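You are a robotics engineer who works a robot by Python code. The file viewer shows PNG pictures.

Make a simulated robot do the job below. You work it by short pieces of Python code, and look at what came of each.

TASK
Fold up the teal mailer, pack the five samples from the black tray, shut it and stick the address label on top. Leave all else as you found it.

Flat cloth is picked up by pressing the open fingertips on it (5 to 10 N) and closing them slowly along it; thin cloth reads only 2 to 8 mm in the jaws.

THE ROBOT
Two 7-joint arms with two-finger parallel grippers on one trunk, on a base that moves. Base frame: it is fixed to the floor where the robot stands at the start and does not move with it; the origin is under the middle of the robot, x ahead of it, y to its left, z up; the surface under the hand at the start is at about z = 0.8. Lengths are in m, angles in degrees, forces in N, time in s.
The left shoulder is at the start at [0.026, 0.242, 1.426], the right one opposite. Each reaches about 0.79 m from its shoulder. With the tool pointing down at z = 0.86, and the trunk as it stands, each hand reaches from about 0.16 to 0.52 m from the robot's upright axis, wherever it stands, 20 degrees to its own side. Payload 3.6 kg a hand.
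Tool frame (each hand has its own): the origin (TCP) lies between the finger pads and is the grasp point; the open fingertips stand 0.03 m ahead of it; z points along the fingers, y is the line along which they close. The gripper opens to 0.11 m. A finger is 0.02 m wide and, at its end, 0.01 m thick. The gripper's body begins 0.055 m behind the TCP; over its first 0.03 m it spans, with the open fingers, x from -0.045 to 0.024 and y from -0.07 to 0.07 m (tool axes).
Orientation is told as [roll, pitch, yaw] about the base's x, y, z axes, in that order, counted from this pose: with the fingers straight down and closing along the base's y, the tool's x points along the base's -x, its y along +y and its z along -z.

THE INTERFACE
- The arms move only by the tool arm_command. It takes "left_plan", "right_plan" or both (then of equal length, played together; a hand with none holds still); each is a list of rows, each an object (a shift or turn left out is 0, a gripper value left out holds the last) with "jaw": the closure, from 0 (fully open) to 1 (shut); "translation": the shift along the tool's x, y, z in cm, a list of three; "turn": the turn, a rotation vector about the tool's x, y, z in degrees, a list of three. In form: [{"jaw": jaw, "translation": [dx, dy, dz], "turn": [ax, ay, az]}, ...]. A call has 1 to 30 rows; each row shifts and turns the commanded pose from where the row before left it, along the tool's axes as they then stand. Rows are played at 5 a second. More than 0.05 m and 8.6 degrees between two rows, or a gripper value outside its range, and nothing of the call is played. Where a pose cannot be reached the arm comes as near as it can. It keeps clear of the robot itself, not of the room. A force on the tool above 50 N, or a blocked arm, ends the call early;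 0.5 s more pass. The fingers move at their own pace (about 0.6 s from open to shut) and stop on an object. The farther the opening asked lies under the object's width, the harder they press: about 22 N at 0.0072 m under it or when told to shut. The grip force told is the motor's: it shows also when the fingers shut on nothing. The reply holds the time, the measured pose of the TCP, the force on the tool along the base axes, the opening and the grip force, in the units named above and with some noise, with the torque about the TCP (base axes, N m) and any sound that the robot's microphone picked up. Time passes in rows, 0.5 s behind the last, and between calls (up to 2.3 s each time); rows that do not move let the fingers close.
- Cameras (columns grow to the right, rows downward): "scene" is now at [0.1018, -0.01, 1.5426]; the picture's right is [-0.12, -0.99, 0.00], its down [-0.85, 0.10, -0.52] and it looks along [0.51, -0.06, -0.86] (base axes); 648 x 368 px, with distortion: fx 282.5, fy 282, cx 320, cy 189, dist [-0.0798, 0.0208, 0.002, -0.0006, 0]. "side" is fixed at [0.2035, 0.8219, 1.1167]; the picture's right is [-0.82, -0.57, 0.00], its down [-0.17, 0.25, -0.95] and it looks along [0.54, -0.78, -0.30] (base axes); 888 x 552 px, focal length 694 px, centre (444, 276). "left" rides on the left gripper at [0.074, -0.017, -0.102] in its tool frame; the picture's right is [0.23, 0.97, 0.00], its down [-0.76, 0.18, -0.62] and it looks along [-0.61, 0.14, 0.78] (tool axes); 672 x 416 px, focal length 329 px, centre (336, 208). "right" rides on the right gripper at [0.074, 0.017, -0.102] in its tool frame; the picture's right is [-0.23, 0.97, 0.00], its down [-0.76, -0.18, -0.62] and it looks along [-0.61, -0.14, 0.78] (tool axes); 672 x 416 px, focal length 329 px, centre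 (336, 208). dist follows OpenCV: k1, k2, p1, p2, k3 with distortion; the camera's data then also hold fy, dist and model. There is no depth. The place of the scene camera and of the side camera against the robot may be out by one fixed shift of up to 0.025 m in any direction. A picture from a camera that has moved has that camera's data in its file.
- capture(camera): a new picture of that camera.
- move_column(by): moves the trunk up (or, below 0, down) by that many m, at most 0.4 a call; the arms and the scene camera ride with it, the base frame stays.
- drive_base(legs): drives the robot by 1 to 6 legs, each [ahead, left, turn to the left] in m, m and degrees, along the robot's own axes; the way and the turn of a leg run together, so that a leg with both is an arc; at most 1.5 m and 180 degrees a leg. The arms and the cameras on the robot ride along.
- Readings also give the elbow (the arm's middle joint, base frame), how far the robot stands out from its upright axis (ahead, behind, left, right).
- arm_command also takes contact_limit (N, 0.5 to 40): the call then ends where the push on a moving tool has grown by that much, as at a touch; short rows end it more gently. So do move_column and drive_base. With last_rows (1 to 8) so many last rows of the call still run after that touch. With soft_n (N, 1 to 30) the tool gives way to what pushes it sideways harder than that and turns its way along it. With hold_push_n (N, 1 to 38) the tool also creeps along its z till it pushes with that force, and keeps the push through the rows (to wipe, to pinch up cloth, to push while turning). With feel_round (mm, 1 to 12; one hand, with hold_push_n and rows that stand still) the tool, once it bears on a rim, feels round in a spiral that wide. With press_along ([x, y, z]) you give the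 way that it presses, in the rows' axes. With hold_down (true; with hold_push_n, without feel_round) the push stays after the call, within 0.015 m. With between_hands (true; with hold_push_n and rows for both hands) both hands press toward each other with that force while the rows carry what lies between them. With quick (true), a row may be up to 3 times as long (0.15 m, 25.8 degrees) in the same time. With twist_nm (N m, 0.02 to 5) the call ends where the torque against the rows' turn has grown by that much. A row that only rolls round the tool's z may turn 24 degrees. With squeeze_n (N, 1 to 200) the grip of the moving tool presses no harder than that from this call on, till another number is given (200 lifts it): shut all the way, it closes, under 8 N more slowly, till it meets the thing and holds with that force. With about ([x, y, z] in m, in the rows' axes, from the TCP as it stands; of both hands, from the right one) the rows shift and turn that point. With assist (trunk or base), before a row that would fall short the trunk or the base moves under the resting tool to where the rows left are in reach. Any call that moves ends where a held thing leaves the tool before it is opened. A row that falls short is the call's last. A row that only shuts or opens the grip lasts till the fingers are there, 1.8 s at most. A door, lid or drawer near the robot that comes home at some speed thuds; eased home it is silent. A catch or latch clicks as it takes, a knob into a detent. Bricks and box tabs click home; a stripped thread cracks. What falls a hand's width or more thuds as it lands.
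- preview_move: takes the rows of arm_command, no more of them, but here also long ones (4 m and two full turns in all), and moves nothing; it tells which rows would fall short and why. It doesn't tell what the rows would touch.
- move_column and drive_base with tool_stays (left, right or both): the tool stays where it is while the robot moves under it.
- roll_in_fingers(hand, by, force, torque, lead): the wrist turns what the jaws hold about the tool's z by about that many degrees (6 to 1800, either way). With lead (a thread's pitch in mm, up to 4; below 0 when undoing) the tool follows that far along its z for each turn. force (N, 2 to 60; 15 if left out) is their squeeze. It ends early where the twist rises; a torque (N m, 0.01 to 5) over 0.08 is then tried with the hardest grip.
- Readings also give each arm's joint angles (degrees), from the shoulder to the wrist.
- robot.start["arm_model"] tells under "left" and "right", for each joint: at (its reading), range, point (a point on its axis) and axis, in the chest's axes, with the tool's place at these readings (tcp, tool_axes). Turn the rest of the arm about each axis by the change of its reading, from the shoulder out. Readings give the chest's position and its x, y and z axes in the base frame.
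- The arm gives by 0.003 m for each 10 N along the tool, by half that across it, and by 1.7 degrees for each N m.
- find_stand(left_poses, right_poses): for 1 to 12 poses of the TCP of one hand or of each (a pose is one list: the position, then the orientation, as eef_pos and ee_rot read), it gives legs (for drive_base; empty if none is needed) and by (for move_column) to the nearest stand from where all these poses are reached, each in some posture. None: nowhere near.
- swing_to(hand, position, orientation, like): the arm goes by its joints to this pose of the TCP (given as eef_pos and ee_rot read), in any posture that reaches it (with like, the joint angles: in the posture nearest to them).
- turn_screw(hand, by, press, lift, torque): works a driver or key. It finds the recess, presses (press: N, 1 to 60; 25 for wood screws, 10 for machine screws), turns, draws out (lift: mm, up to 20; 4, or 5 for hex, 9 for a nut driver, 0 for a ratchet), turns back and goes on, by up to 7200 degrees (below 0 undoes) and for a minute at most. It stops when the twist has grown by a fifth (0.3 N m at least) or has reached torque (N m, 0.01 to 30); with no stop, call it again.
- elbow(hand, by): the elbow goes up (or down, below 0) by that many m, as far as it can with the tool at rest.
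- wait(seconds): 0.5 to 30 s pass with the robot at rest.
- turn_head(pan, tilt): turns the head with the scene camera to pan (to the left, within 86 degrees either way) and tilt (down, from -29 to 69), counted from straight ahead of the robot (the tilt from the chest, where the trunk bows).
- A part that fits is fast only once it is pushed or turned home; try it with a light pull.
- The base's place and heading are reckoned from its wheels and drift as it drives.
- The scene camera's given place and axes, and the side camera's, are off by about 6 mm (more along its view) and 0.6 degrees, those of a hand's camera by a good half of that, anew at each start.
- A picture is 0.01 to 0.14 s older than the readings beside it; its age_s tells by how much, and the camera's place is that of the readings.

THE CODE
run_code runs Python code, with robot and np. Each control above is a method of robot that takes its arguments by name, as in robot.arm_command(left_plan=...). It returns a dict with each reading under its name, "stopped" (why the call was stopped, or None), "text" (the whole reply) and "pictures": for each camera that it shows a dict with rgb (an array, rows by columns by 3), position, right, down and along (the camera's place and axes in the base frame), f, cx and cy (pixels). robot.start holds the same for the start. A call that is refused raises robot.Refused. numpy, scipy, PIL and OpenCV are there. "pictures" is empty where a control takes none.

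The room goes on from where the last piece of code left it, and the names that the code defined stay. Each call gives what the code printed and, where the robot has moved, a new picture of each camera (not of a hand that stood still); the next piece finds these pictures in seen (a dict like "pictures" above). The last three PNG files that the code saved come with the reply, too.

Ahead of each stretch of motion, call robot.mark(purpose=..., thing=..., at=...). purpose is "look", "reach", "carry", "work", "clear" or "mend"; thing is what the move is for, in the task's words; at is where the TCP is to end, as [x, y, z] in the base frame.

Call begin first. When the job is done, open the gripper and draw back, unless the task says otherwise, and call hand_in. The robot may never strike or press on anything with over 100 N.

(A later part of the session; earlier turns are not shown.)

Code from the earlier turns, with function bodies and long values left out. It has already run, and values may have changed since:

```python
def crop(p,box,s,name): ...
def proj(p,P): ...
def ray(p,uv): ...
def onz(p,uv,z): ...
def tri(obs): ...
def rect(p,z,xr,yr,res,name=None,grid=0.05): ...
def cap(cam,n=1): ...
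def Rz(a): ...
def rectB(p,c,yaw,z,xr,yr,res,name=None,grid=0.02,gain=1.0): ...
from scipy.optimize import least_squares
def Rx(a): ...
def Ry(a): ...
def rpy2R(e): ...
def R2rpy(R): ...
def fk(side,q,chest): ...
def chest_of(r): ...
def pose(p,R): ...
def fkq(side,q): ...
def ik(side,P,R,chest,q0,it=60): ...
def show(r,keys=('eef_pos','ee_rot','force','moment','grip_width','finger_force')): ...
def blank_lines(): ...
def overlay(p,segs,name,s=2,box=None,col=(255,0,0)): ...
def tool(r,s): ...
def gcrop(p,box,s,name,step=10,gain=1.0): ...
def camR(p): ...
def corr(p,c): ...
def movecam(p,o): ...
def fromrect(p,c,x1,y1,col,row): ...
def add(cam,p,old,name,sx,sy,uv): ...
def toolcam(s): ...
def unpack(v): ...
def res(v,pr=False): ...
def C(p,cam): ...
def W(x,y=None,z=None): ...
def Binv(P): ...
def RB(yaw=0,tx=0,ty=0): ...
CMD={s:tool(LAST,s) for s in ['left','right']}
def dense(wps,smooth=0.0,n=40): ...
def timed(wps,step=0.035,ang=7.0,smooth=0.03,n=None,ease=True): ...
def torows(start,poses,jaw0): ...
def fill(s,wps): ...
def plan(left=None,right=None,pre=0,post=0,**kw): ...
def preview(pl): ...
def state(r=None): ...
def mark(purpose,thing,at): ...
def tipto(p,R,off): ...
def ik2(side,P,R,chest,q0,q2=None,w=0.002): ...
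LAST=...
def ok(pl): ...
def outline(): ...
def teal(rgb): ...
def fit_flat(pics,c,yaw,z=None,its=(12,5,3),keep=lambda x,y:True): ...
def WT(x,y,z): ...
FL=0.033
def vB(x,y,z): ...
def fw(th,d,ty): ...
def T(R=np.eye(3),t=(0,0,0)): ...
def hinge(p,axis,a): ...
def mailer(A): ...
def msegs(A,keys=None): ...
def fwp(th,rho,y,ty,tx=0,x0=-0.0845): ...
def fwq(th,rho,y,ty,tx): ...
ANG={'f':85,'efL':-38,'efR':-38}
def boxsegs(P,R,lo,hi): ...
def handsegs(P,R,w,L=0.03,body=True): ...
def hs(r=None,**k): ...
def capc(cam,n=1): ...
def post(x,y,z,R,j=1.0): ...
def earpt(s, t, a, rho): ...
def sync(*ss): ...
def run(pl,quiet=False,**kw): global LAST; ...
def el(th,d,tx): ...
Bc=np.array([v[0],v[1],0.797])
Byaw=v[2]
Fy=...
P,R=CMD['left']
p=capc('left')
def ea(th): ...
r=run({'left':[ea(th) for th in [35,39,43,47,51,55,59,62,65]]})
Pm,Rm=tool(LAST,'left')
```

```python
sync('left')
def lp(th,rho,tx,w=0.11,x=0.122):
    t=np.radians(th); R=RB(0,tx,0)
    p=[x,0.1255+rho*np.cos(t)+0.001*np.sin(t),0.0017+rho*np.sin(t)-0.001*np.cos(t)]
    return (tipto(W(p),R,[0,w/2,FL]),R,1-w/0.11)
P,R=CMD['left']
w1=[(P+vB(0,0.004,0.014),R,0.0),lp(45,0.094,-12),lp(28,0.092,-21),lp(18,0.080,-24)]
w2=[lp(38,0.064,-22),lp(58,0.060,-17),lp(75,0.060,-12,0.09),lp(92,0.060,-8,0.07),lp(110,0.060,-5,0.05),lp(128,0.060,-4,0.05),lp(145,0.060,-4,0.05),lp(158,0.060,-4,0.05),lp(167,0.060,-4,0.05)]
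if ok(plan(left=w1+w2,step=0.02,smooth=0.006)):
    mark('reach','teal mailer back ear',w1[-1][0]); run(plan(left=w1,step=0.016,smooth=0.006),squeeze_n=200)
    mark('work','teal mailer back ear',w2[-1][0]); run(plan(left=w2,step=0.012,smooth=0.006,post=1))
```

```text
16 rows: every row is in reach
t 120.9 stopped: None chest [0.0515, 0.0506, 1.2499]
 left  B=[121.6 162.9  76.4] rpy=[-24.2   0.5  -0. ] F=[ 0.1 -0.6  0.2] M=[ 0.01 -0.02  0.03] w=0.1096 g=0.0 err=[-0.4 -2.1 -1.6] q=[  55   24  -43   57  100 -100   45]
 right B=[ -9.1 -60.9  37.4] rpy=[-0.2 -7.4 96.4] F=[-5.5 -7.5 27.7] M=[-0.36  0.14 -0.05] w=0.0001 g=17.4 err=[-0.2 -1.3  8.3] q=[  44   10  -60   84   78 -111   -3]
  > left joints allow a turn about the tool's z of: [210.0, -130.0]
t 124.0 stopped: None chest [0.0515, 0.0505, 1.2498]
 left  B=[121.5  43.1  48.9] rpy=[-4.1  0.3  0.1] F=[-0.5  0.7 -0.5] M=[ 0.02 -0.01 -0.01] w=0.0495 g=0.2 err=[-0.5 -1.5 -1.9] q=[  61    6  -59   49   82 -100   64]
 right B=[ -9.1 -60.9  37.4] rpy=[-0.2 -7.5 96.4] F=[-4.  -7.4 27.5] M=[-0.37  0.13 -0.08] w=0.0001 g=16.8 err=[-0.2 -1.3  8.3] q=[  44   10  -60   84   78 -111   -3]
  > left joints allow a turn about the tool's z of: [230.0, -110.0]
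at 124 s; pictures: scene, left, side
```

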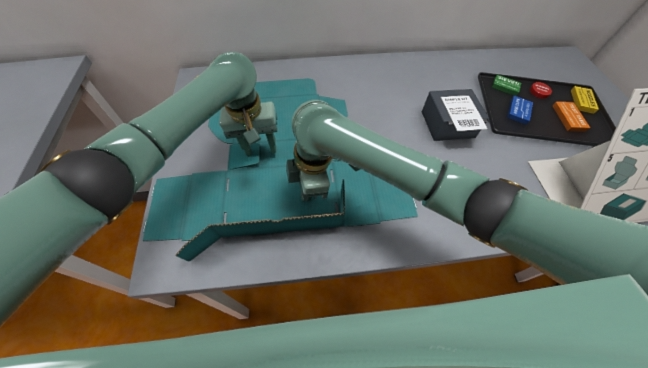

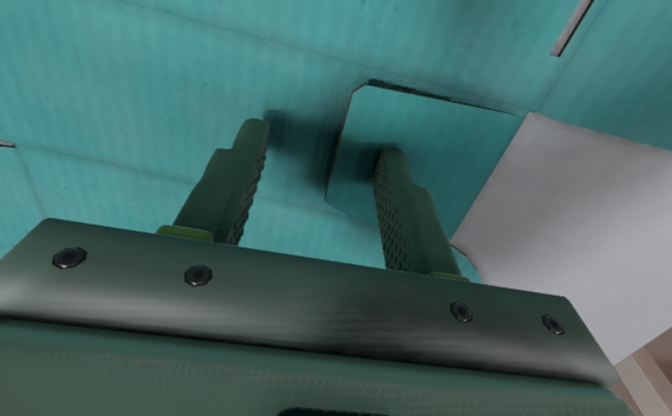

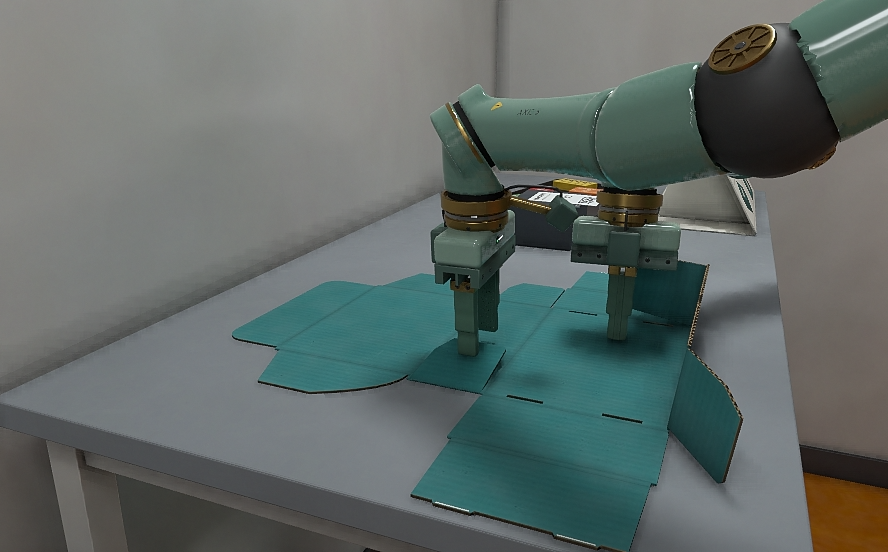

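```python
Rg=RB(0,0,5)
piv=np.array([0.133,0.1258,0.0645]); offP=np.array([0,0,0.0165])
pg=tipto(W(piv),Rg,offP)
w=[lp(150,0.061,-4,0.05),lp(128,0.061,-3,0.05,0.125),lp(105,0.058,-2,0.045,0.129),(pg+vB(0,-0.004,0.002),Rg,0.65),(pg,Rg,0.75)]
pl=plan(left=w,step=0.016,smooth=0.006)
if ok(pl):
    mark('reach','teal mailer back ear',pg); run(pl,quiet=True)
    r=run({'left':[(pg,Rg,1.0)]},squeeze_n=11)
A10={k:capc(k,1) for k in ['side','left']}
ANG['ebL']=90
overlay(A10['side'],msegs(ANG)+hs(body=False),'a.png',s=4,box=(340,230,600,450))
```

```text
8 rows: every row is in reach
t 127.8 stopped: None chest [0.0516, 0.0507, 1.2498]
 left  B=[133.7 124.   78.8] rpy=[-0.1  5.4 -0. ] F=[0.6 1.  0.9] M=[ 0.11 -0.02 -0.02] w=0.0028 g=12.0 err=[-0.7 -1.8 -2.1] q=[  65   11  -56   46   88 -111   62]
 right B=[ -9.1 -60.8  37.4] rpy=[-0.2 -7.4 96.4] F=[-4.9 -8.3 28.1] M=[-0.39  0.14 -0.09] w=0.0001 g=17.1 err=[-0.2 -1.2  8.3] q=[  44   10  -60   84   78 -111   -3]
  > left joints allow a turn about the tool's z of: [230.0, -110.0]
at 128 s; pictures: scene, left, side, a.png
```

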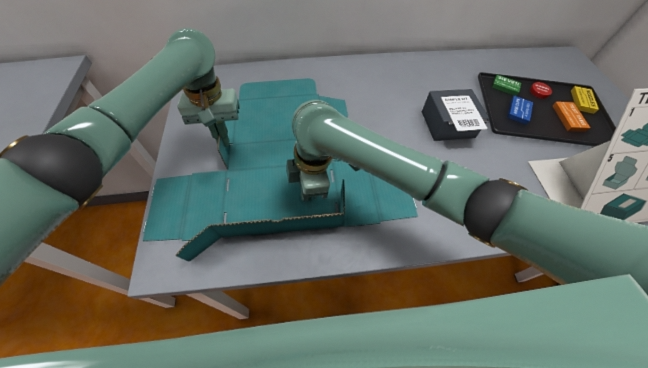

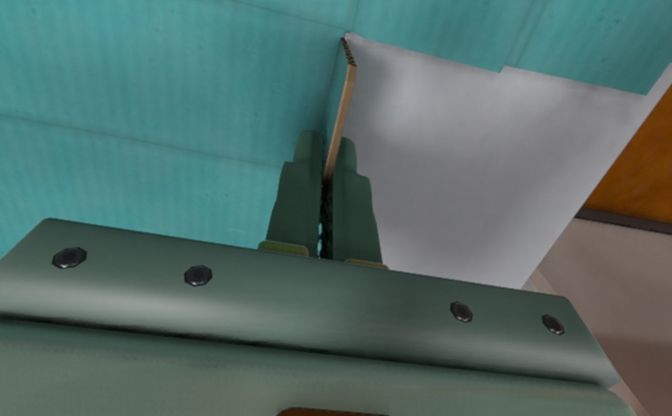

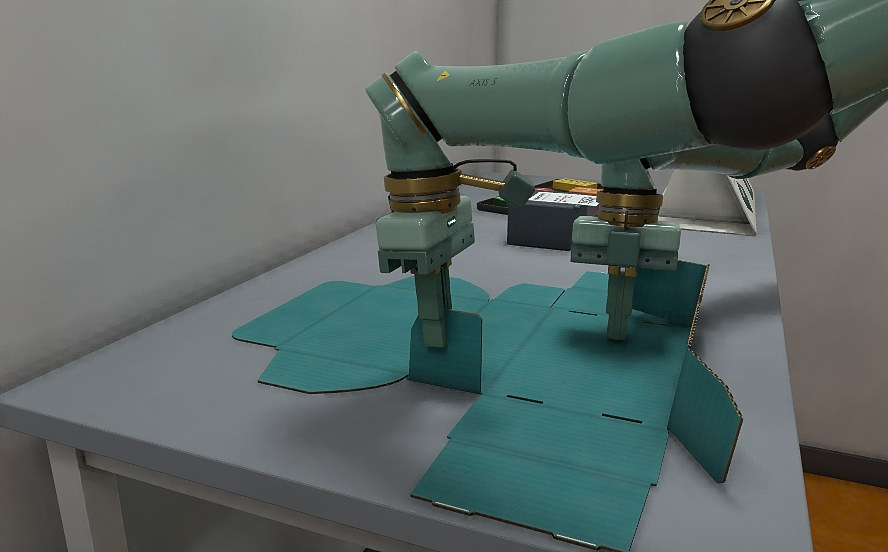

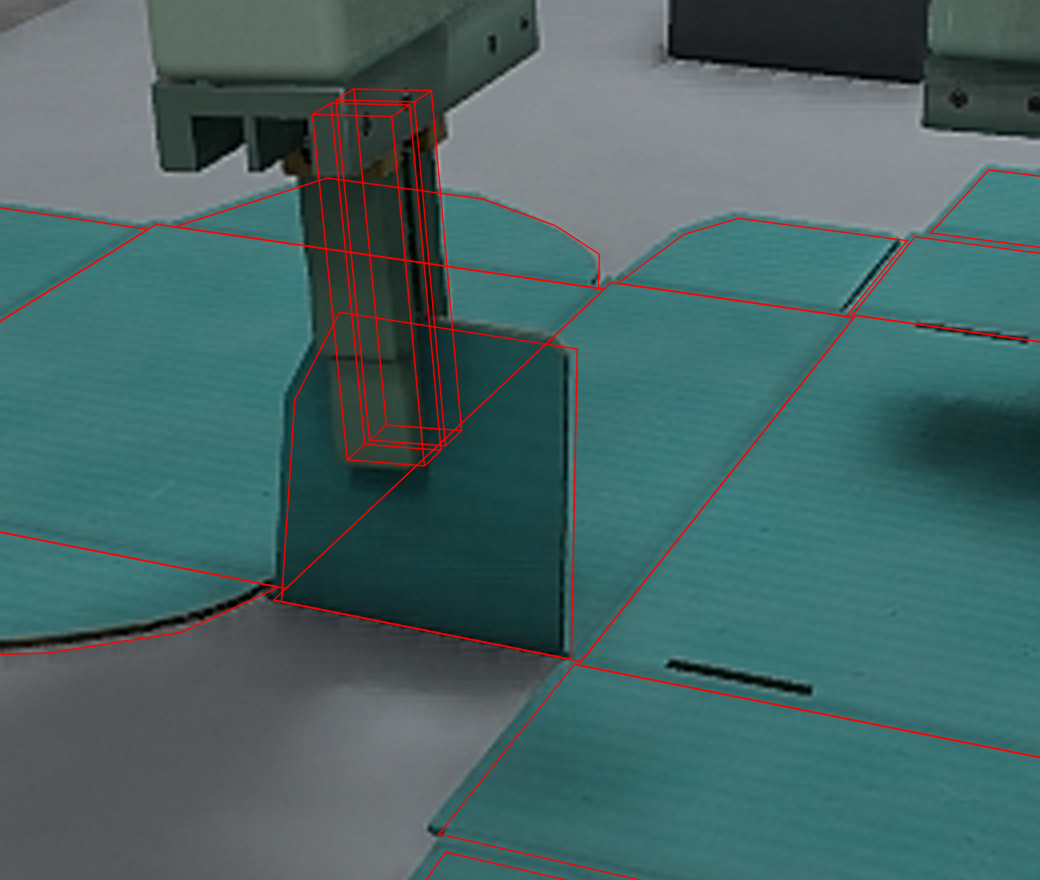

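```python
A10={k:capc(k,2) for k in ['scene','side']}
vs=[fit_flat([A10[k]],Bc,Byaw,z=0.7996,its=(4,3),keep=lambda x,y:x>-0.083 and not (y>0.12 and 0.085<x<0.17)) for k in ['scene','side']]
v=np.mean(vs,0); Bc=np.array([v[0],v[1],0.797]); Byaw=v[2]
sync('left')
Pm,Rm=CMD['left']; pv=Binv(Pm+Rm@offP); Hb=np.array([0.0845,pv[1],0.0018]); print(pv); Rm0=Rm.copy()
def bw(th,dy=0.):
    p=Hb+Ry(-th)@(pv-Hb)+[0,dy,0]; lean=27*np.clip(th/88,0,1)
    R=Rz(Byaw)@Ry(-lean)@Rz(-Byaw)@Rm0
    return (tipto(W(p),R,offP),R,1.0)
full={'left':[bw(t,0.001*t/88) for t in np.arange(4,89,4)]}
if ok(full):
    mark('work','teal mailer back wall',bw(88)[0])
    r=run({'left':[bw(t,0.001*t/88) for t in [1.5,4.5,8.5,13,18,23,28,33,38,42,44,44]]})
    ANG['b']=44
    p=capc('side'); overlay(p,msegs(ANG),'a.png',s=2.5,box=(220,130,700,460))
```

```text
fit [ 0.4402  0.1809 10.5289] n 39 rms 1.39
fit [ 0.4397  0.1799 10.3833] n 51 rms 0.65
[0.1311 0.1243 0.0624]
22 rows: every row is in reach
t 130.6 stopped: None chest [0.0507, 0.0513, 1.2492]
 left  B=[ 76.8 126.9  94.5] rpy=[-0.1 -8.6  0.2] F=[5.7 2.1 1.8] M=[ 0.16 -0.16  0.18] w=0.0029 g=11.2 err=[3.2 2.  0.4] q=[  54   28  -59   87   83 -108   81]
 right B=[ -9.6 -58.2  36.9] rpy=[ 0.1 -7.6 96.5] F=[-7.2 -5.4 28.6] M=[-0.37  0.2  -0.03] w=0.0001 g=17.5 err=[-0.1  1.4  7.8] q=[  44   10  -60   84   78 -111   -3]
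  > left joints allow a turn about the tool's z of: [250.0, -90.0]
at 131 s; pictures: scene, left, side, a.png
```

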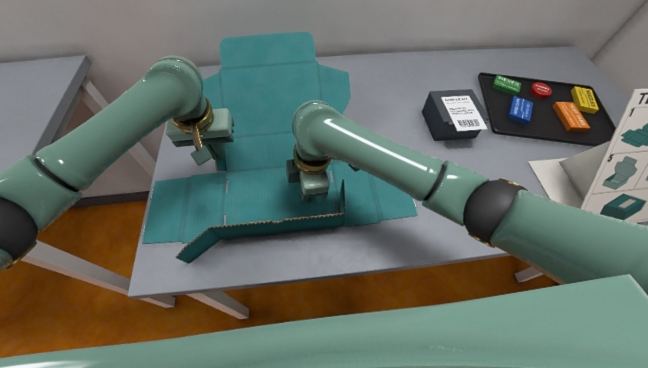

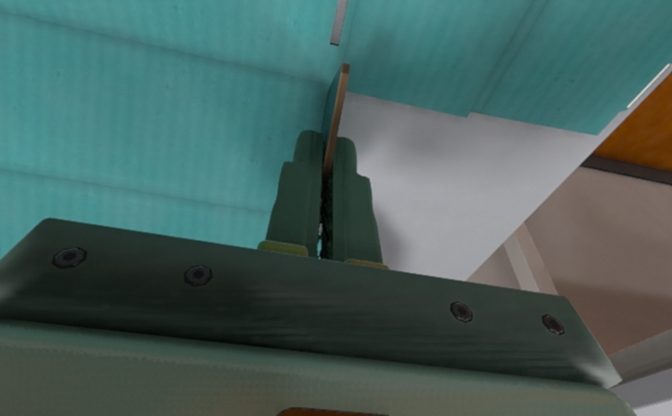

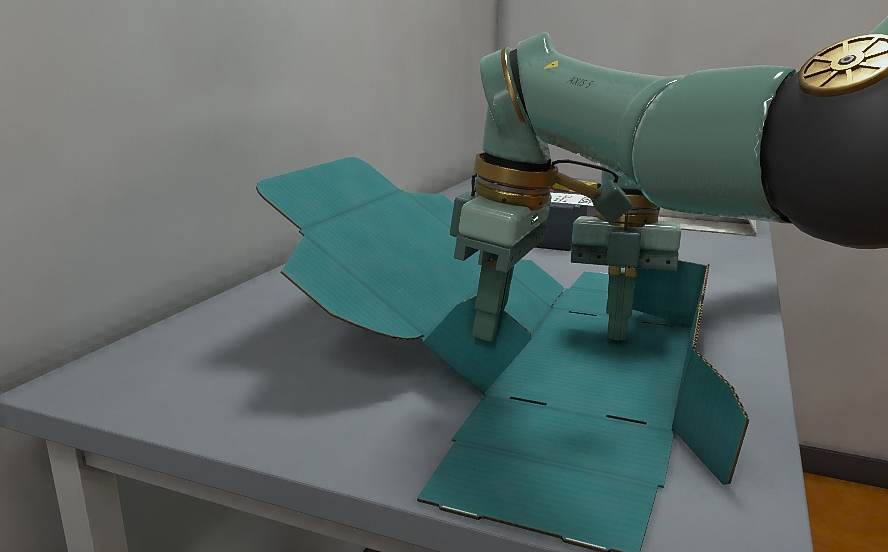

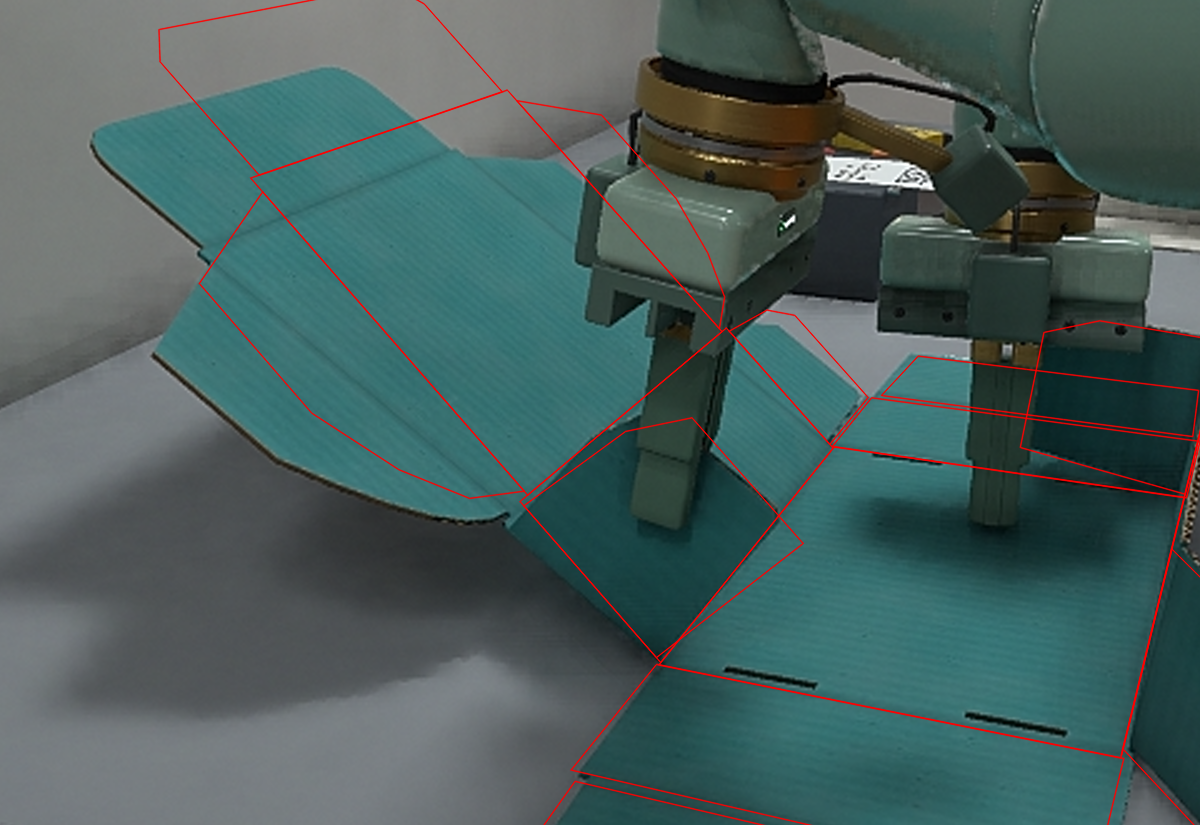

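```python
def fitang(obs,keys,A0=None):
    "obs: (picture, panel, corner index, pixel)"
    A0=dict(A0 or ANG)
    def f(x):
        A=dict(A0); A.update(zip(keys,x)); m=mailer(A)
        return np.concatenate([proj(p,W(m[k][i]))[0]-uv for p,k,i,uv in obs])
    s=least_squares(f,[A0.get(k,0.) for k in keys]); print(dict(zip(keys,np.round(s.x,1))),np.round(s.fun,1)); return dict(zip(keys,s.x))
p=capc('side')
a=fitang([(p,'ebL',4,(220+778/2.5,130+515/2.5)),(p,'b',2,(220+507/2.5,130+522/2.5)),(p,'lid',2,(220+203/2.5,130+255/2.5))],['b','lid'])
def inear(th):
    Pm,Rm=tool(LAST,'left'); q=Binv(Pm+Rm@offP); return Ry(th)@(q-Hb)
print('pivot in ear (h,.,s)',inear(a['b']),'was',pv-Hb)
mark('work','teal mailer back wall',bw(66)[0])
r=run({'left':[bw(44,0.0005)]},squeeze_n=200)
def bw2(th,lean,dy=0.001):
    p=Hb+Ry(-th)@(pv-Hb)+[0,dy,0]; R=Rz(Byaw)@Ry(-lean)@Rz(-Byaw)@Rm0
    return (tipto(W(p),R,offP),R,1.0)
r=run({'left':[bw2(t,13.5+(t-44)*0.3) for t in [46,50,55,60,64,66,66]]})
p=capc('side'); ANG.update(b=54,lid=-1); overlay(p,msegs(ANG),'a.png',s=2.5,box=(220,60,700,460))
```

```text
{'b': np.float64(35.3), 'lid': np.float64(-1.8)} [-0.3  1.6 -2.6 -0.9 -2.2 -1.2]
pivot in ear (h,.,s) [0.0399 0.0025 0.0653] was [0.0466 0.     0.0606]
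t 131.2 stopped: None chest [0.0508, 0.0512, 1.2492]
 left  B=[ 76.7 127.4  94.5] rpy=[-0.2 -8.6  0.2] F=[5.8 3.2 1.1] M=[ 0.12 -0.16  0.25] w=0.0024 g=22.2 err=[3.1 2.5 0.4] q=[  54   28  -59   87   83 -108   80]
 right B=[ -9.6 -58.2  36.9] rpy=[ 0.1 -7.6 96.5] F=[-6.8 -6.4 27.8] M=[-0.33  0.17 -0.05] w=0.0001 g=17.1 err=[-0.1  1.4  7.8] q=[  44   10  -60   84   78 -111   -3]
  > left joints allow a turn about the tool's z of: [250.0, -90.0]
t 132.9 stopped: None chest [0.0504, 0.0512, 1.2492]
 left  B=[ 47.  127.8  89.9] rpy=[ -0.1 -15.6   0.6] F=[6.9 2.8 6.9] M=[ 0.13 -0.36  0.17] w=0.0024 g=21.3 err=[3.1 2.4 5. ] q=[  49   34  -60  100   74 -104   86]
 right B=[ -9.8 -58.1  36.9] rpy=[ 0.  -7.6 96.5] F=[-5.6 -5.9 26.1] M=[-0.33  0.18 -0.01] w=0.0001 g=17.2 err=[-0.2  1.5  7.8] q=[  44   10  -60   84   78 -110   -3]
  > left joints allow a turn about the tool's z of: [260.0, -90.0]
at 133 s; pictures: scene, left, side, a.png
```

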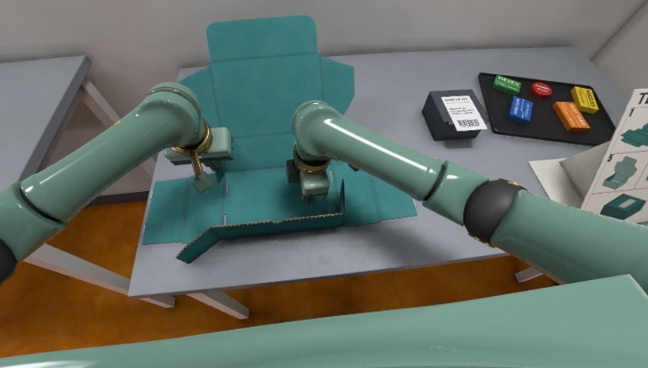

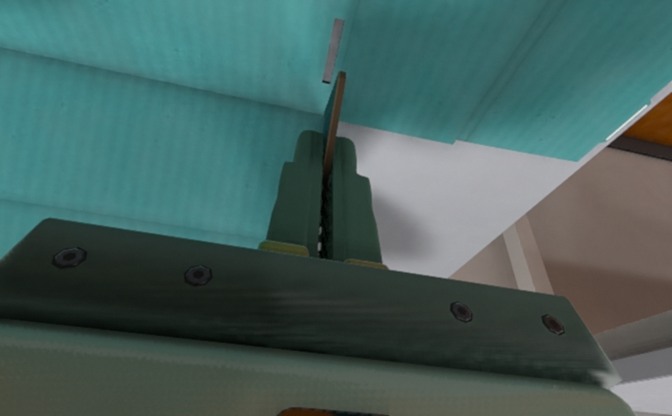

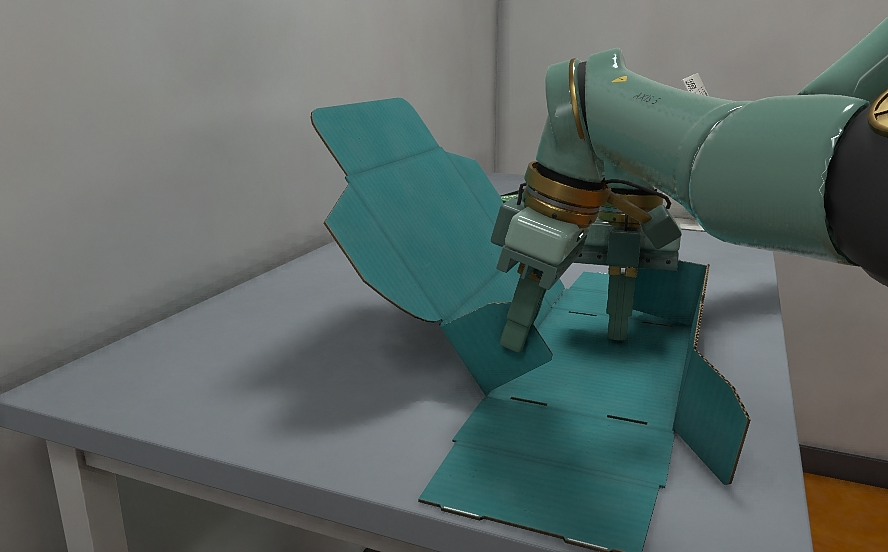

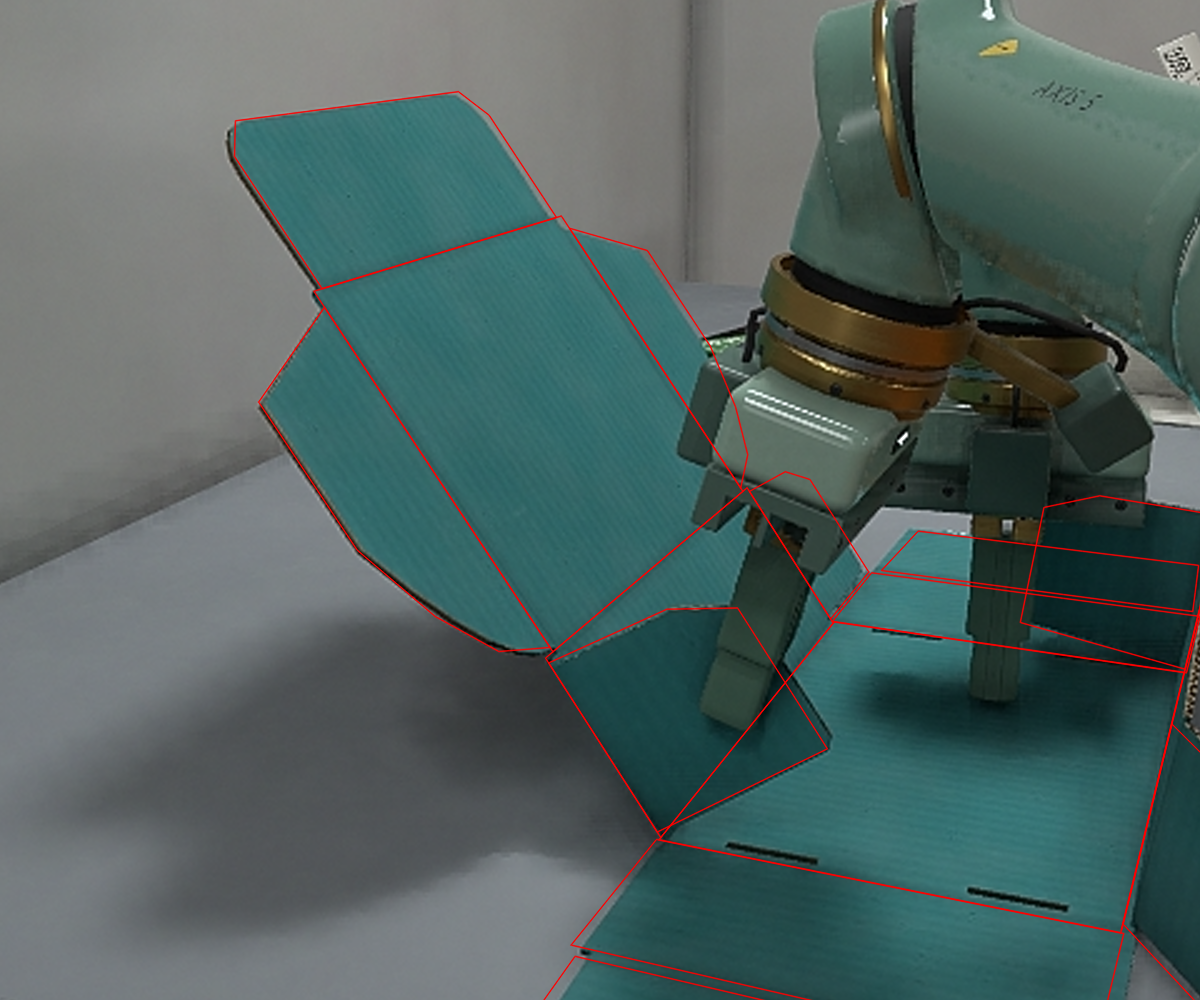

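```python
def rel(x,z,lean,th):   # hand frame in ear frame (2D), tcp in mm, lean = rotation about y
    p=Ry(th)@(np.array([x,0,z])/1000-np.array([0.0845,0,0.0018])); return p,lean+th
h0=rel(132.6,78.8,5.4,0); h1=rel(76.8,94.5,-8.6,35.3); h2=rel(47,89.9,-15.6,53.7)
for a,b_ in [(h0,h1),(h1,h2)]:
    A_=(Ry(b_[1])-Ry(a[1]))[np.ix_([0,2],[0,2])]; q=np.linalg.solve(A_,(a[0]-b_[0])[[0,2]])
    print('pivot in hand (x fwd, z up)',q,' in ear',(b_[0]+Ry(b_[1])@np.array([q[0],0,q[1]]))[[0,2]])
print(inear(53.7), h2)
```

```text
pivot in hand (x fwd, z up) [0.0075 0.0044]  in ear [0.0559 0.0807]
pivot in hand (x fwd, z up) [ 0.0138 -0.0003]  in ear [0.0594 0.0736]
[0.0386 0.0035 0.0694] (array([0.0488, 0.    , 0.0824]), 38.1)
at 133 s; pictures: none, as the robot has not moved
```

```python
Pc=Binv(CMD['left'][0]); dcmd=Pc-np.array([0.047,0.1278,0.0899]); print(dcmd)
def bw3(u):
    th=53.7+(87-53.7)*u; hs_=np.array([0.0488+0.002*u,0,0.0824-0.012*u]); lean=-15.1-4.4*u
    p=np.array([0.0845,0.1278,0.0018])+Ry(-th)@hs_+dcmd+np.array([0.003*u,0,0])
    return (W(p),RB(0.2,0,lean),1.0)
poses=[bw3(u) for u in [0.06,0.18,0.32,0.46,0.6,0.73,0.85,0.95,1,1]]
if ok({'left':poses}):
    mark('work','teal mailer back wall',poses[-1][0]); r=run({'left':poses})
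    p=capc('side'); ANG.update(b=87,lid=0); overlay(p,msegs(ANG),'a.png',s=2.2,box=(380,0,800,480))
```

```text
[-0.0031 -0.0024 -0.005 ]
10 rows: every row is in reach
t 135.1 stopped: None chest [0.0476, 0.0515, 1.2494]
 left  B=[ 13.4 126.5  59. ] rpy=[  0.2 -20.3   0.3] F=[-9.1  4.1 15.4] M=[ 0.11 -0.28  0.28] w=0.0024 g=22.3 err=[-3.4  1.1  7.8] q=[ 42  36 -62 106  61 -98  88]
 right B=[ -9.9 -58.1  36.9] rpy=[-0.3 -7.6 96.5] F=[-1.7 -3.1 26.1] M=[-0.3  0.1  0. ] w=0.0001 g=17.2 err=[-0.3  1.6  7.8] q=[  44   10  -59   84   77 -110   -3]
  > left joints allow a turn about the tool's z of: [290.0, -130.0]
at 135 s; pictures: scene, left, side, a.png
```

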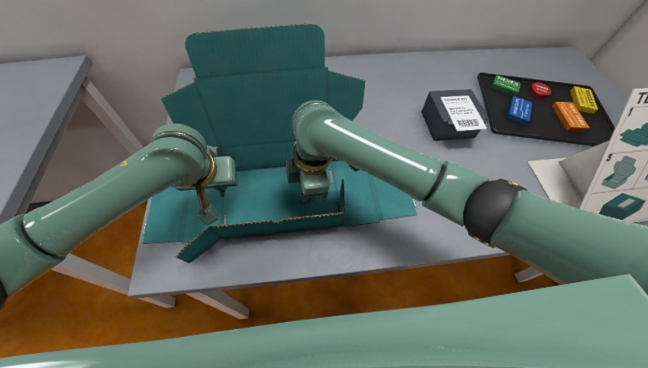

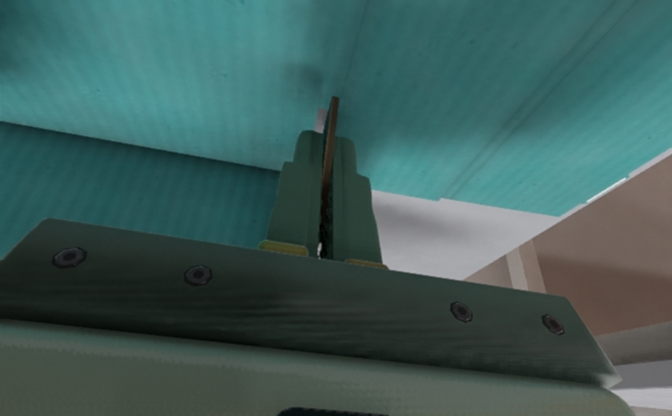

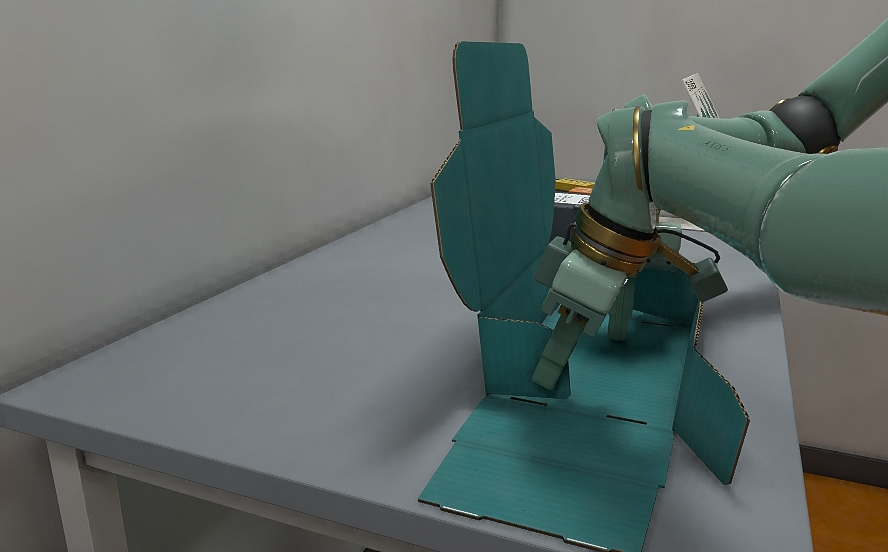

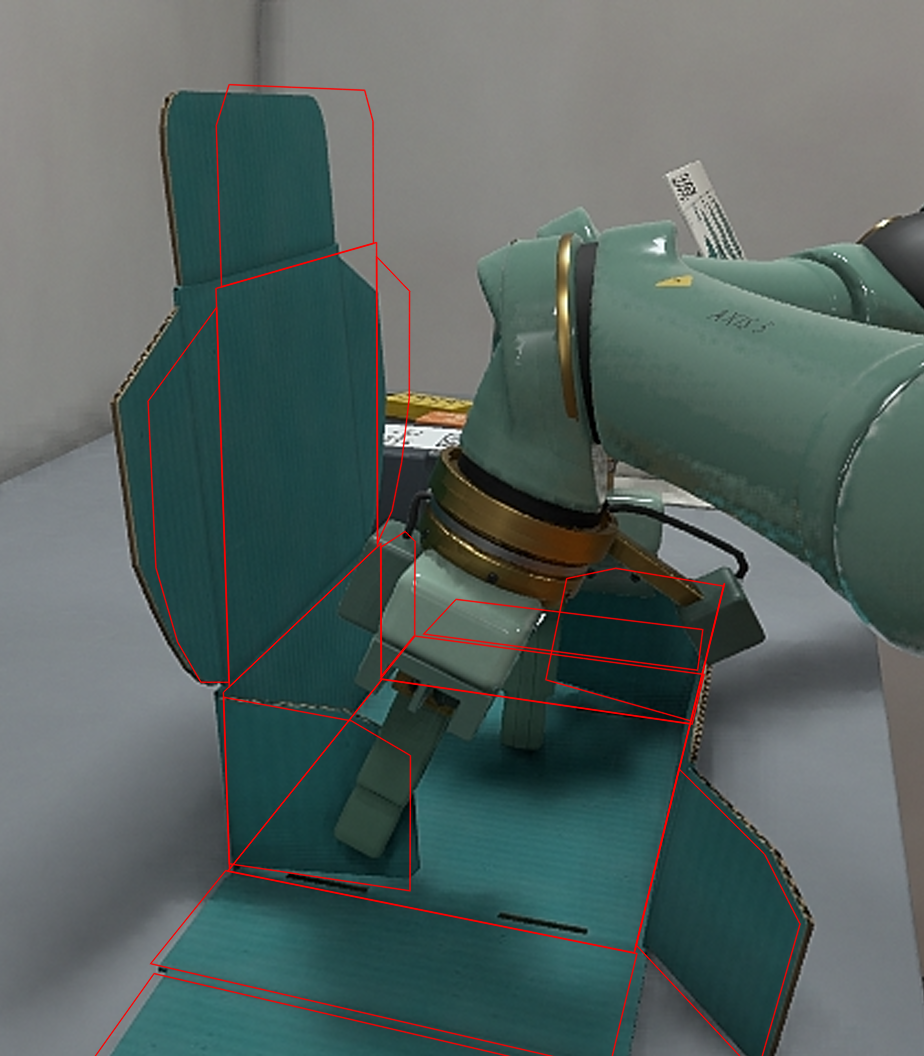

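```python
P,R=CMD['left']; Pe=P+vB(-0.0115,0.001,-0.010)
mark('work','teal mailer back wall',Pe)
r=run(plan(left=[(Pe,R)],step=0.004,smooth=0,post=2))
A11={k:capc(k,2) for k in ['scene','side']}
vs=[fit_flat([A11[k]],Bc,Byaw,z=0.7996,its=(6,3),keep=lambda x,y:abs(x)<0.083) for k in ['scene','side']]
v=np.mean(vs,0); print(Binv([v[0],v[1],0.8]))
Bc=np.array([v[0],v[1],0.797]); Byaw=v[2]
ANG.update(b=89,lid=-1); overlay(A11['side'],msegs(ANG),'a.png',s=2.2,box=(380,0,800,552)); overlay(A11['scene'],msegs(ANG),'b.png',s=4,box=(130,10,450,290))
```

```text
t 136.8 stopped: None chest [0.0495, 0.0509, 1.2492]
 left  B=[  6.1 126.4  47. ] rpy=[  0.1 -20.4   0.2] F=[ 4.2  1.1 11.5] M=[ 0.06 -0.37  0.1 ] w=0.0024 g=21.8 err=[ 0.8 -0.   5.8] q=[ 40  37 -62 106  59 -96  87]
 right B=[ -9.7 -58.1  36.9] rpy=[-0.2 -7.8 96.4] F=[-4.9 -3.4 29. ] M=[-0.31  0.16 -0.03] w=0.0001 g=17.3 err=[-0.1  1.5  7.8] q=[  44   10  -59   84   77 -110   -3]
  > left joints allow a turn about the tool's z of: [290.0, -130.0]
fit [ 0.4363  0.1902 11.4461] n 16 rms 1.41
fit [ 0.438   0.1814 11.4603] n 25 rms 1.19
[-0.0018  0.0058  0.003 ]
at 137 s; pictures: scene, left, side, a.png, b.png
```

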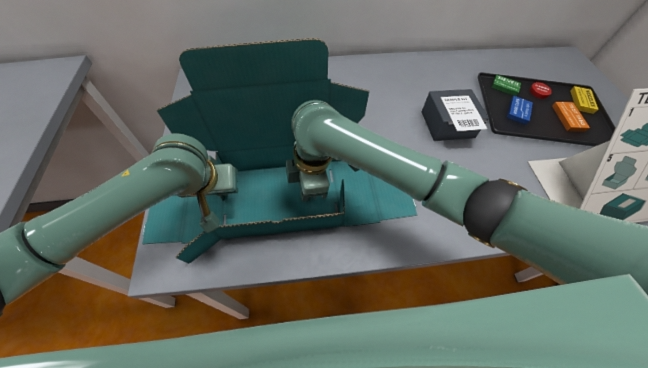

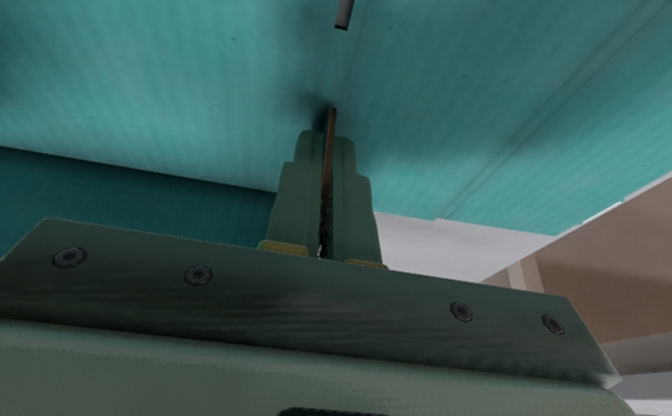

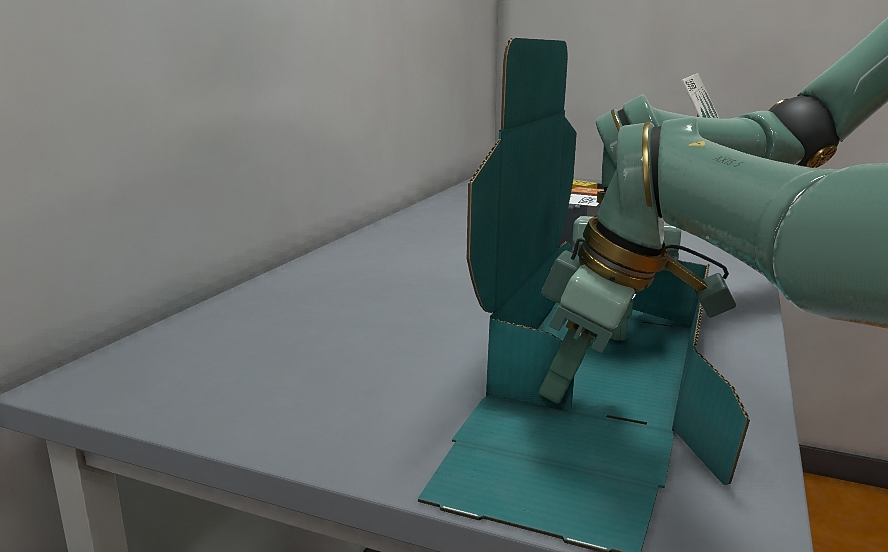

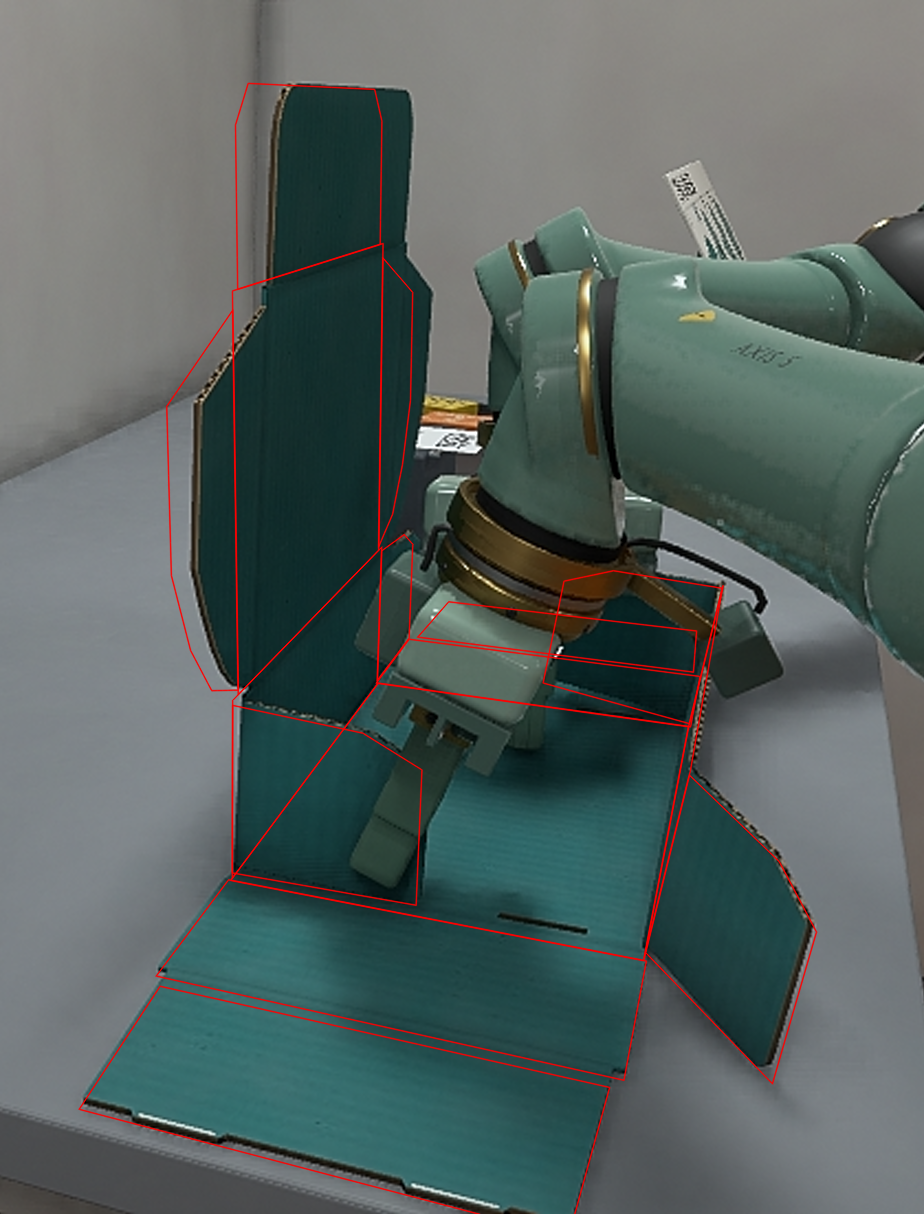

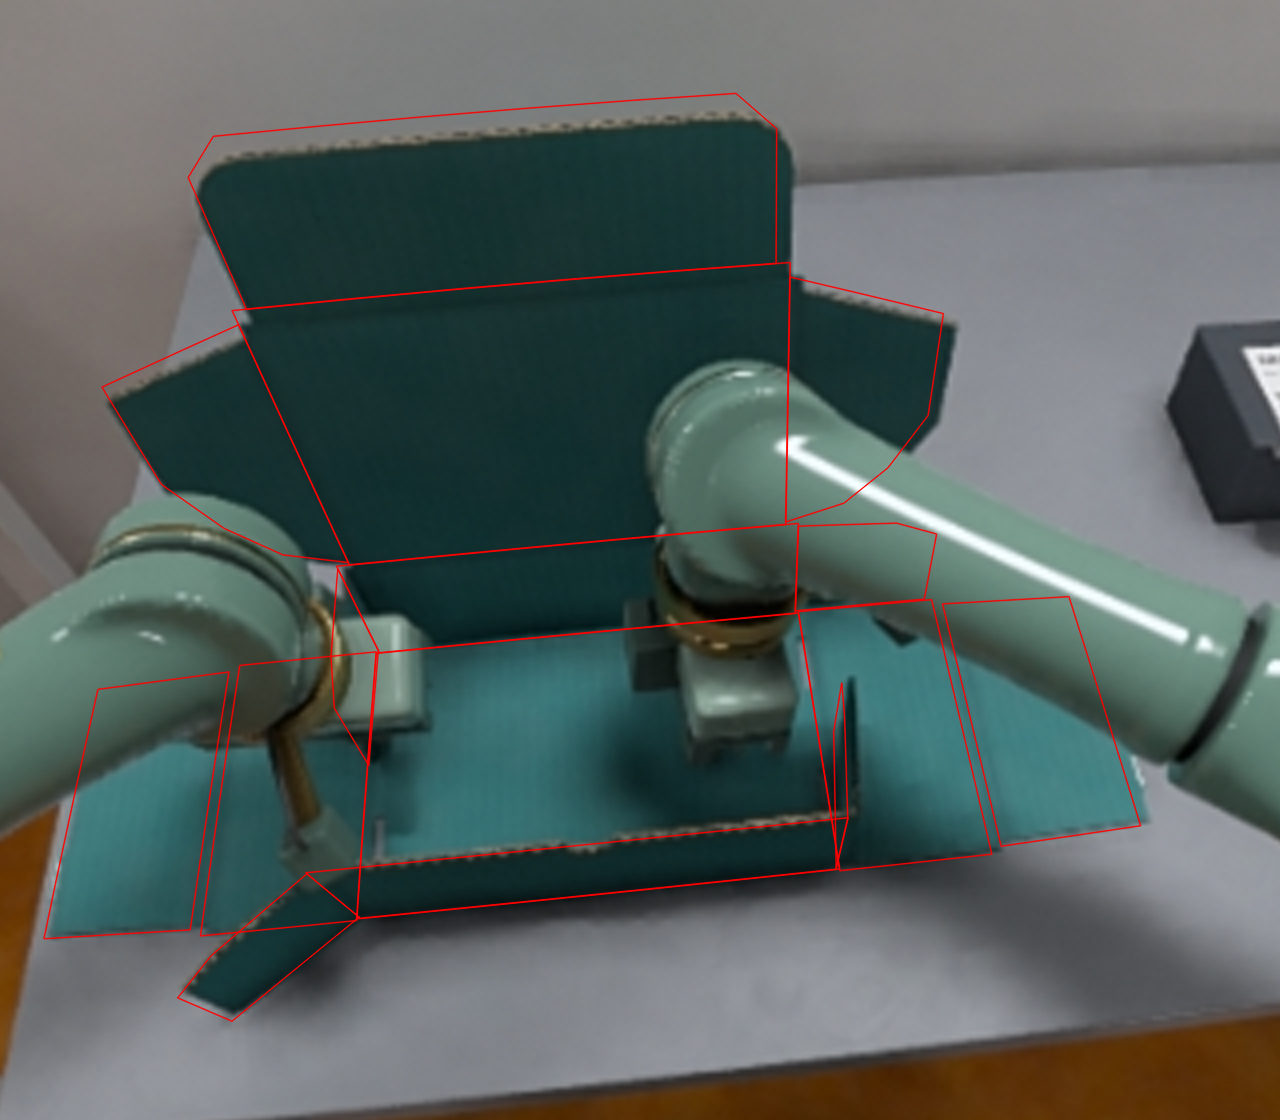

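```python
def fitpose(obs,keys=(),setit=True):
    "obs: (picture, point in blank or (panel,index), pixel)"
    global Bc,Byaw
    def f(x):
        A=dict(ANG); A.update(zip(keys,x[3:])); m=mailer(A); out=[]
        for p,k,uv in obs:
            q=m[k[0]][k[1]] if isinstance(k[0],str) else np.array(k)
            out.append(proj(p,np.array([x[0],x[1],0.797])+Rz(x[2])@q)[0]-uv)
        return np.concatenate(out)
    s=least_squares(f,[Bc[0],Bc[1],Byaw]+[ANG.get(k,0.) for k in keys],x_scale=[.001,.001,.3]+[1]*len(keys))
    print('pose',s.x[:3],'shift',Binv([s.x[0],s.x[1],0.797])[:2],dict(zip(keys,np.round(s.x[3:],1))),np.round(s.fun,1))
    if setit: Bc=np.array([s.x[0],s.x[1],0.797]); Byaw=s.x[2]; ANG.update(zip(keys,s.x[3:]))
sd=lambda u,v:(380+u/2.2,v/2.2); sc=lambda u,v:(130+u/4,10+v/4); z0=0.0026
fitpose([(A11['side'],(.0785,.2951,z0),sd(85,1101)),(A11['side'],(.0855,.2103,z0),sd(160,967)),(A11['side'],(-.0855,.2103,z0),sd(622,1070)),(A11['side'],(-.0445,.1215,z0),sd(543,922)),
 (A11['scene'],(-.0785,-.2951,z0),sc(1150,821)),(A11['scene'],(-.0785,.2951,z0),sc(53,932)),(A11['scene'],(-.0855,-.2103,z0),sc(1001,850)),
 (A11['side'],('dL',4),sd(198,403)),(A11['scene'],('dR',4),sc(957,324)),(A11['scene'],('dL',4),sc(107,402)),(A11['side'],('b',2),sd(243,702))],['b','lid'])
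state()
```

```text
pose [ 0.4384  0.1813 11.5639] shift [ 0.0004 -0.0047] {'b': np.float64(91.8), 'lid': np.float64(-1.0)} [-0.3 -1.4 -0.3  0.1  1.2 -0.4 -0.8  0.9 -0.7 -0.1 -0.8  0.9 -0.4 -0.2 -0.   0.9 -0.4  0.2 -0.4 -0.4  0.4 -2.3]
t 136.8 stopped: None chest [0.0495, 0.0509, 1.2492]
 left  B=[  9.9 125.1  47. ] rpy=[  0.1 -20.4  -0.9] F=[ 4.2  1.  11.5] M=[ 0.06 -0.37  0.1 ] w=0.0024 g=21.8 err=[ 0.8 -0.   5.8] q=[ 40  37 -62 106  59 -96  87]
 right B=[ -9.5 -59.1  36.9] rpy=[-0.2 -7.8 95.3] F=[-5.  -3.3 29. ] M=[-0.3   0.16 -0.03] w=0.0001 g=17.3 err=[-0.1  1.5  7.8] q=[  44   10  -59   84   77 -110   -3]
  > left joints allow a turn about the tool's z of: [290.0, -130.0]
at 137 s; pictures: none, as the robot has not moved
```

```python
def boxpts(lo,hi,d=0.006):
    ax=[np.linspace(l,h,max(2,int(np.ceil((h-l)/d))+1)) for l,h in zip(lo,hi)]
    G=np.stack(np.meshgrid(*ax,indexing='ij'),-1).reshape(-1,3)
    return G[(np.isclose(G,lo)|np.isclose(G,hi)).any(1)]
def sph(c,r,n=150):
    i=np.arange(n)+.5; ph=np.arccos(1-2*i/n); th=np.pi*(1+5**.5)*i
    return np.array(c)+r*np.stack([np.cos(th)*np.sin(ph),np.sin(th)*np.sin(ph),np.cos(ph)],1)
_F=np.vstack([boxpts((-.01,0,.010),(.01,.01,.032),.004),boxpts((-.0105,0,-.046),(.0105,.017,.010),.005),boxpts((-.013,0,-.058),(.013,.02,-.046))])
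_a=np.linspace(0,2*np.pi,30)
def handpts(side,w):
    D={'f+':_F+[0,w/2,0],'f-':_F*[1,-1,1]-[0,w/2,0]}
    D['body']=np.vstack([boxpts((-.024,-.062,-.105),(.024,.062,-.055),.008),boxpts((-.045,-.017,-.105),(-.024,.017,-.062),.008)]+[np.stack([.04*np.cos(_a),.04*np.sin(_a),np.full(30,z)],1) for z in [-.108,-.125,-.145]])
    D['wrist']=sph((0,0,-.19),.058); D['cam']=sph((.079,-.018 if side=='left' else .018,-.108),.026,80)
    return D
def polydist(pts,poly):
    n=np.cross(poly[1]-poly[0],poly[2]-poly[1]); n/=np.linalg.norm(n); d=(pts-poly[0])@n; q=pts-np.outer(d,n)
    ins=np.ones(len(pts),bool); e=np.full(len(pts),9.)
    for a,b_ in zip(poly,np.roll(poly,-1,0)):
        t=b_-a; ins&=(np.cross(t,q-a)@n)>=-1e-9
        u=np.clip((pts-a)@t/(t@t),0,1); e=np.minimum(e,np.linalg.norm(pts-a-np.outer(u,t),axis=1))
    return np.where(ins,np.abs(d),e)-0.0015
def clear(side,poses,A=None,lim=0.008,skip=()):
    for i,(P,R,j) in enumerate(poses):
        m=mailer((A[i] if isinstance(A,list) else A) or ANG); M=Rz(Byaw).T; out=[]
        for part,pts in handpts(side,0.11*(1-j)).items():
            q=(pts@R.T+P-Bc)@M.T
            if q[:,2].min()<0.0: out.append(f'{part}/table {q[:,2].min()*1000:.0f}')
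            for k,poly in m.items():
                if (part[0],k) in skip or k in skip: continue
                d=polydist(q,poly).min()
                if d<lim: out.append(f'{part}/{k} {d*1000:.0f}')
        if out: print(i,np.round(Binv(P+R@np.array([0,0,FL]))*1000),', '.join(out))
sync('right')
wr1=[post(-0.008,-0.054,0.016,RB(93,8,-2)),post(0.016,-0.08,0.036,RB(90,14,-12)),post(0.020,-0.15,0.040,RB(90,28,-13)),post(0.035,-0.212,0.040,RB(90,40,-10)),post(0.085,-0.228,0.037,RB(90,42,-3)),post(0.113,-0.21,0.035,RB(90,42,0)),post(0.112,-0.182,0.035,RB(90,42,0))]
wr2=[post(*earpt(-1,1,a,0.058),0.035,RB(90,42,-16*np.clip(a/70,0,1))) for a in [-15,0,15,30,45,60,72,80]]
pl=plan(right=wr1+wr2,step=0.015,smooth=0.01)
clear('right',pl['right']); ok(pl)
```

```text
0 [ -9. -53.   2.] f+/floor -1, f-/floor -1
6 [  18. -112.   38.] f+/efR 4
7 [  19. -125.   38.] f+/efR 5
8 [  19. -138.   39.] f+/efR 8
22 [ 105. -182.   35.] f+/ebR 3
23 [  90. -183.   35.] f+/ebR -1, f-/ebR 5
24 [  77. -182.   35.] f+/ebR 5, f-/ebR -1
25 [  64. -178.   35.] f-/ebR 2
31 rows: every row is in reach
at 137 s; pictures: scene, side
```

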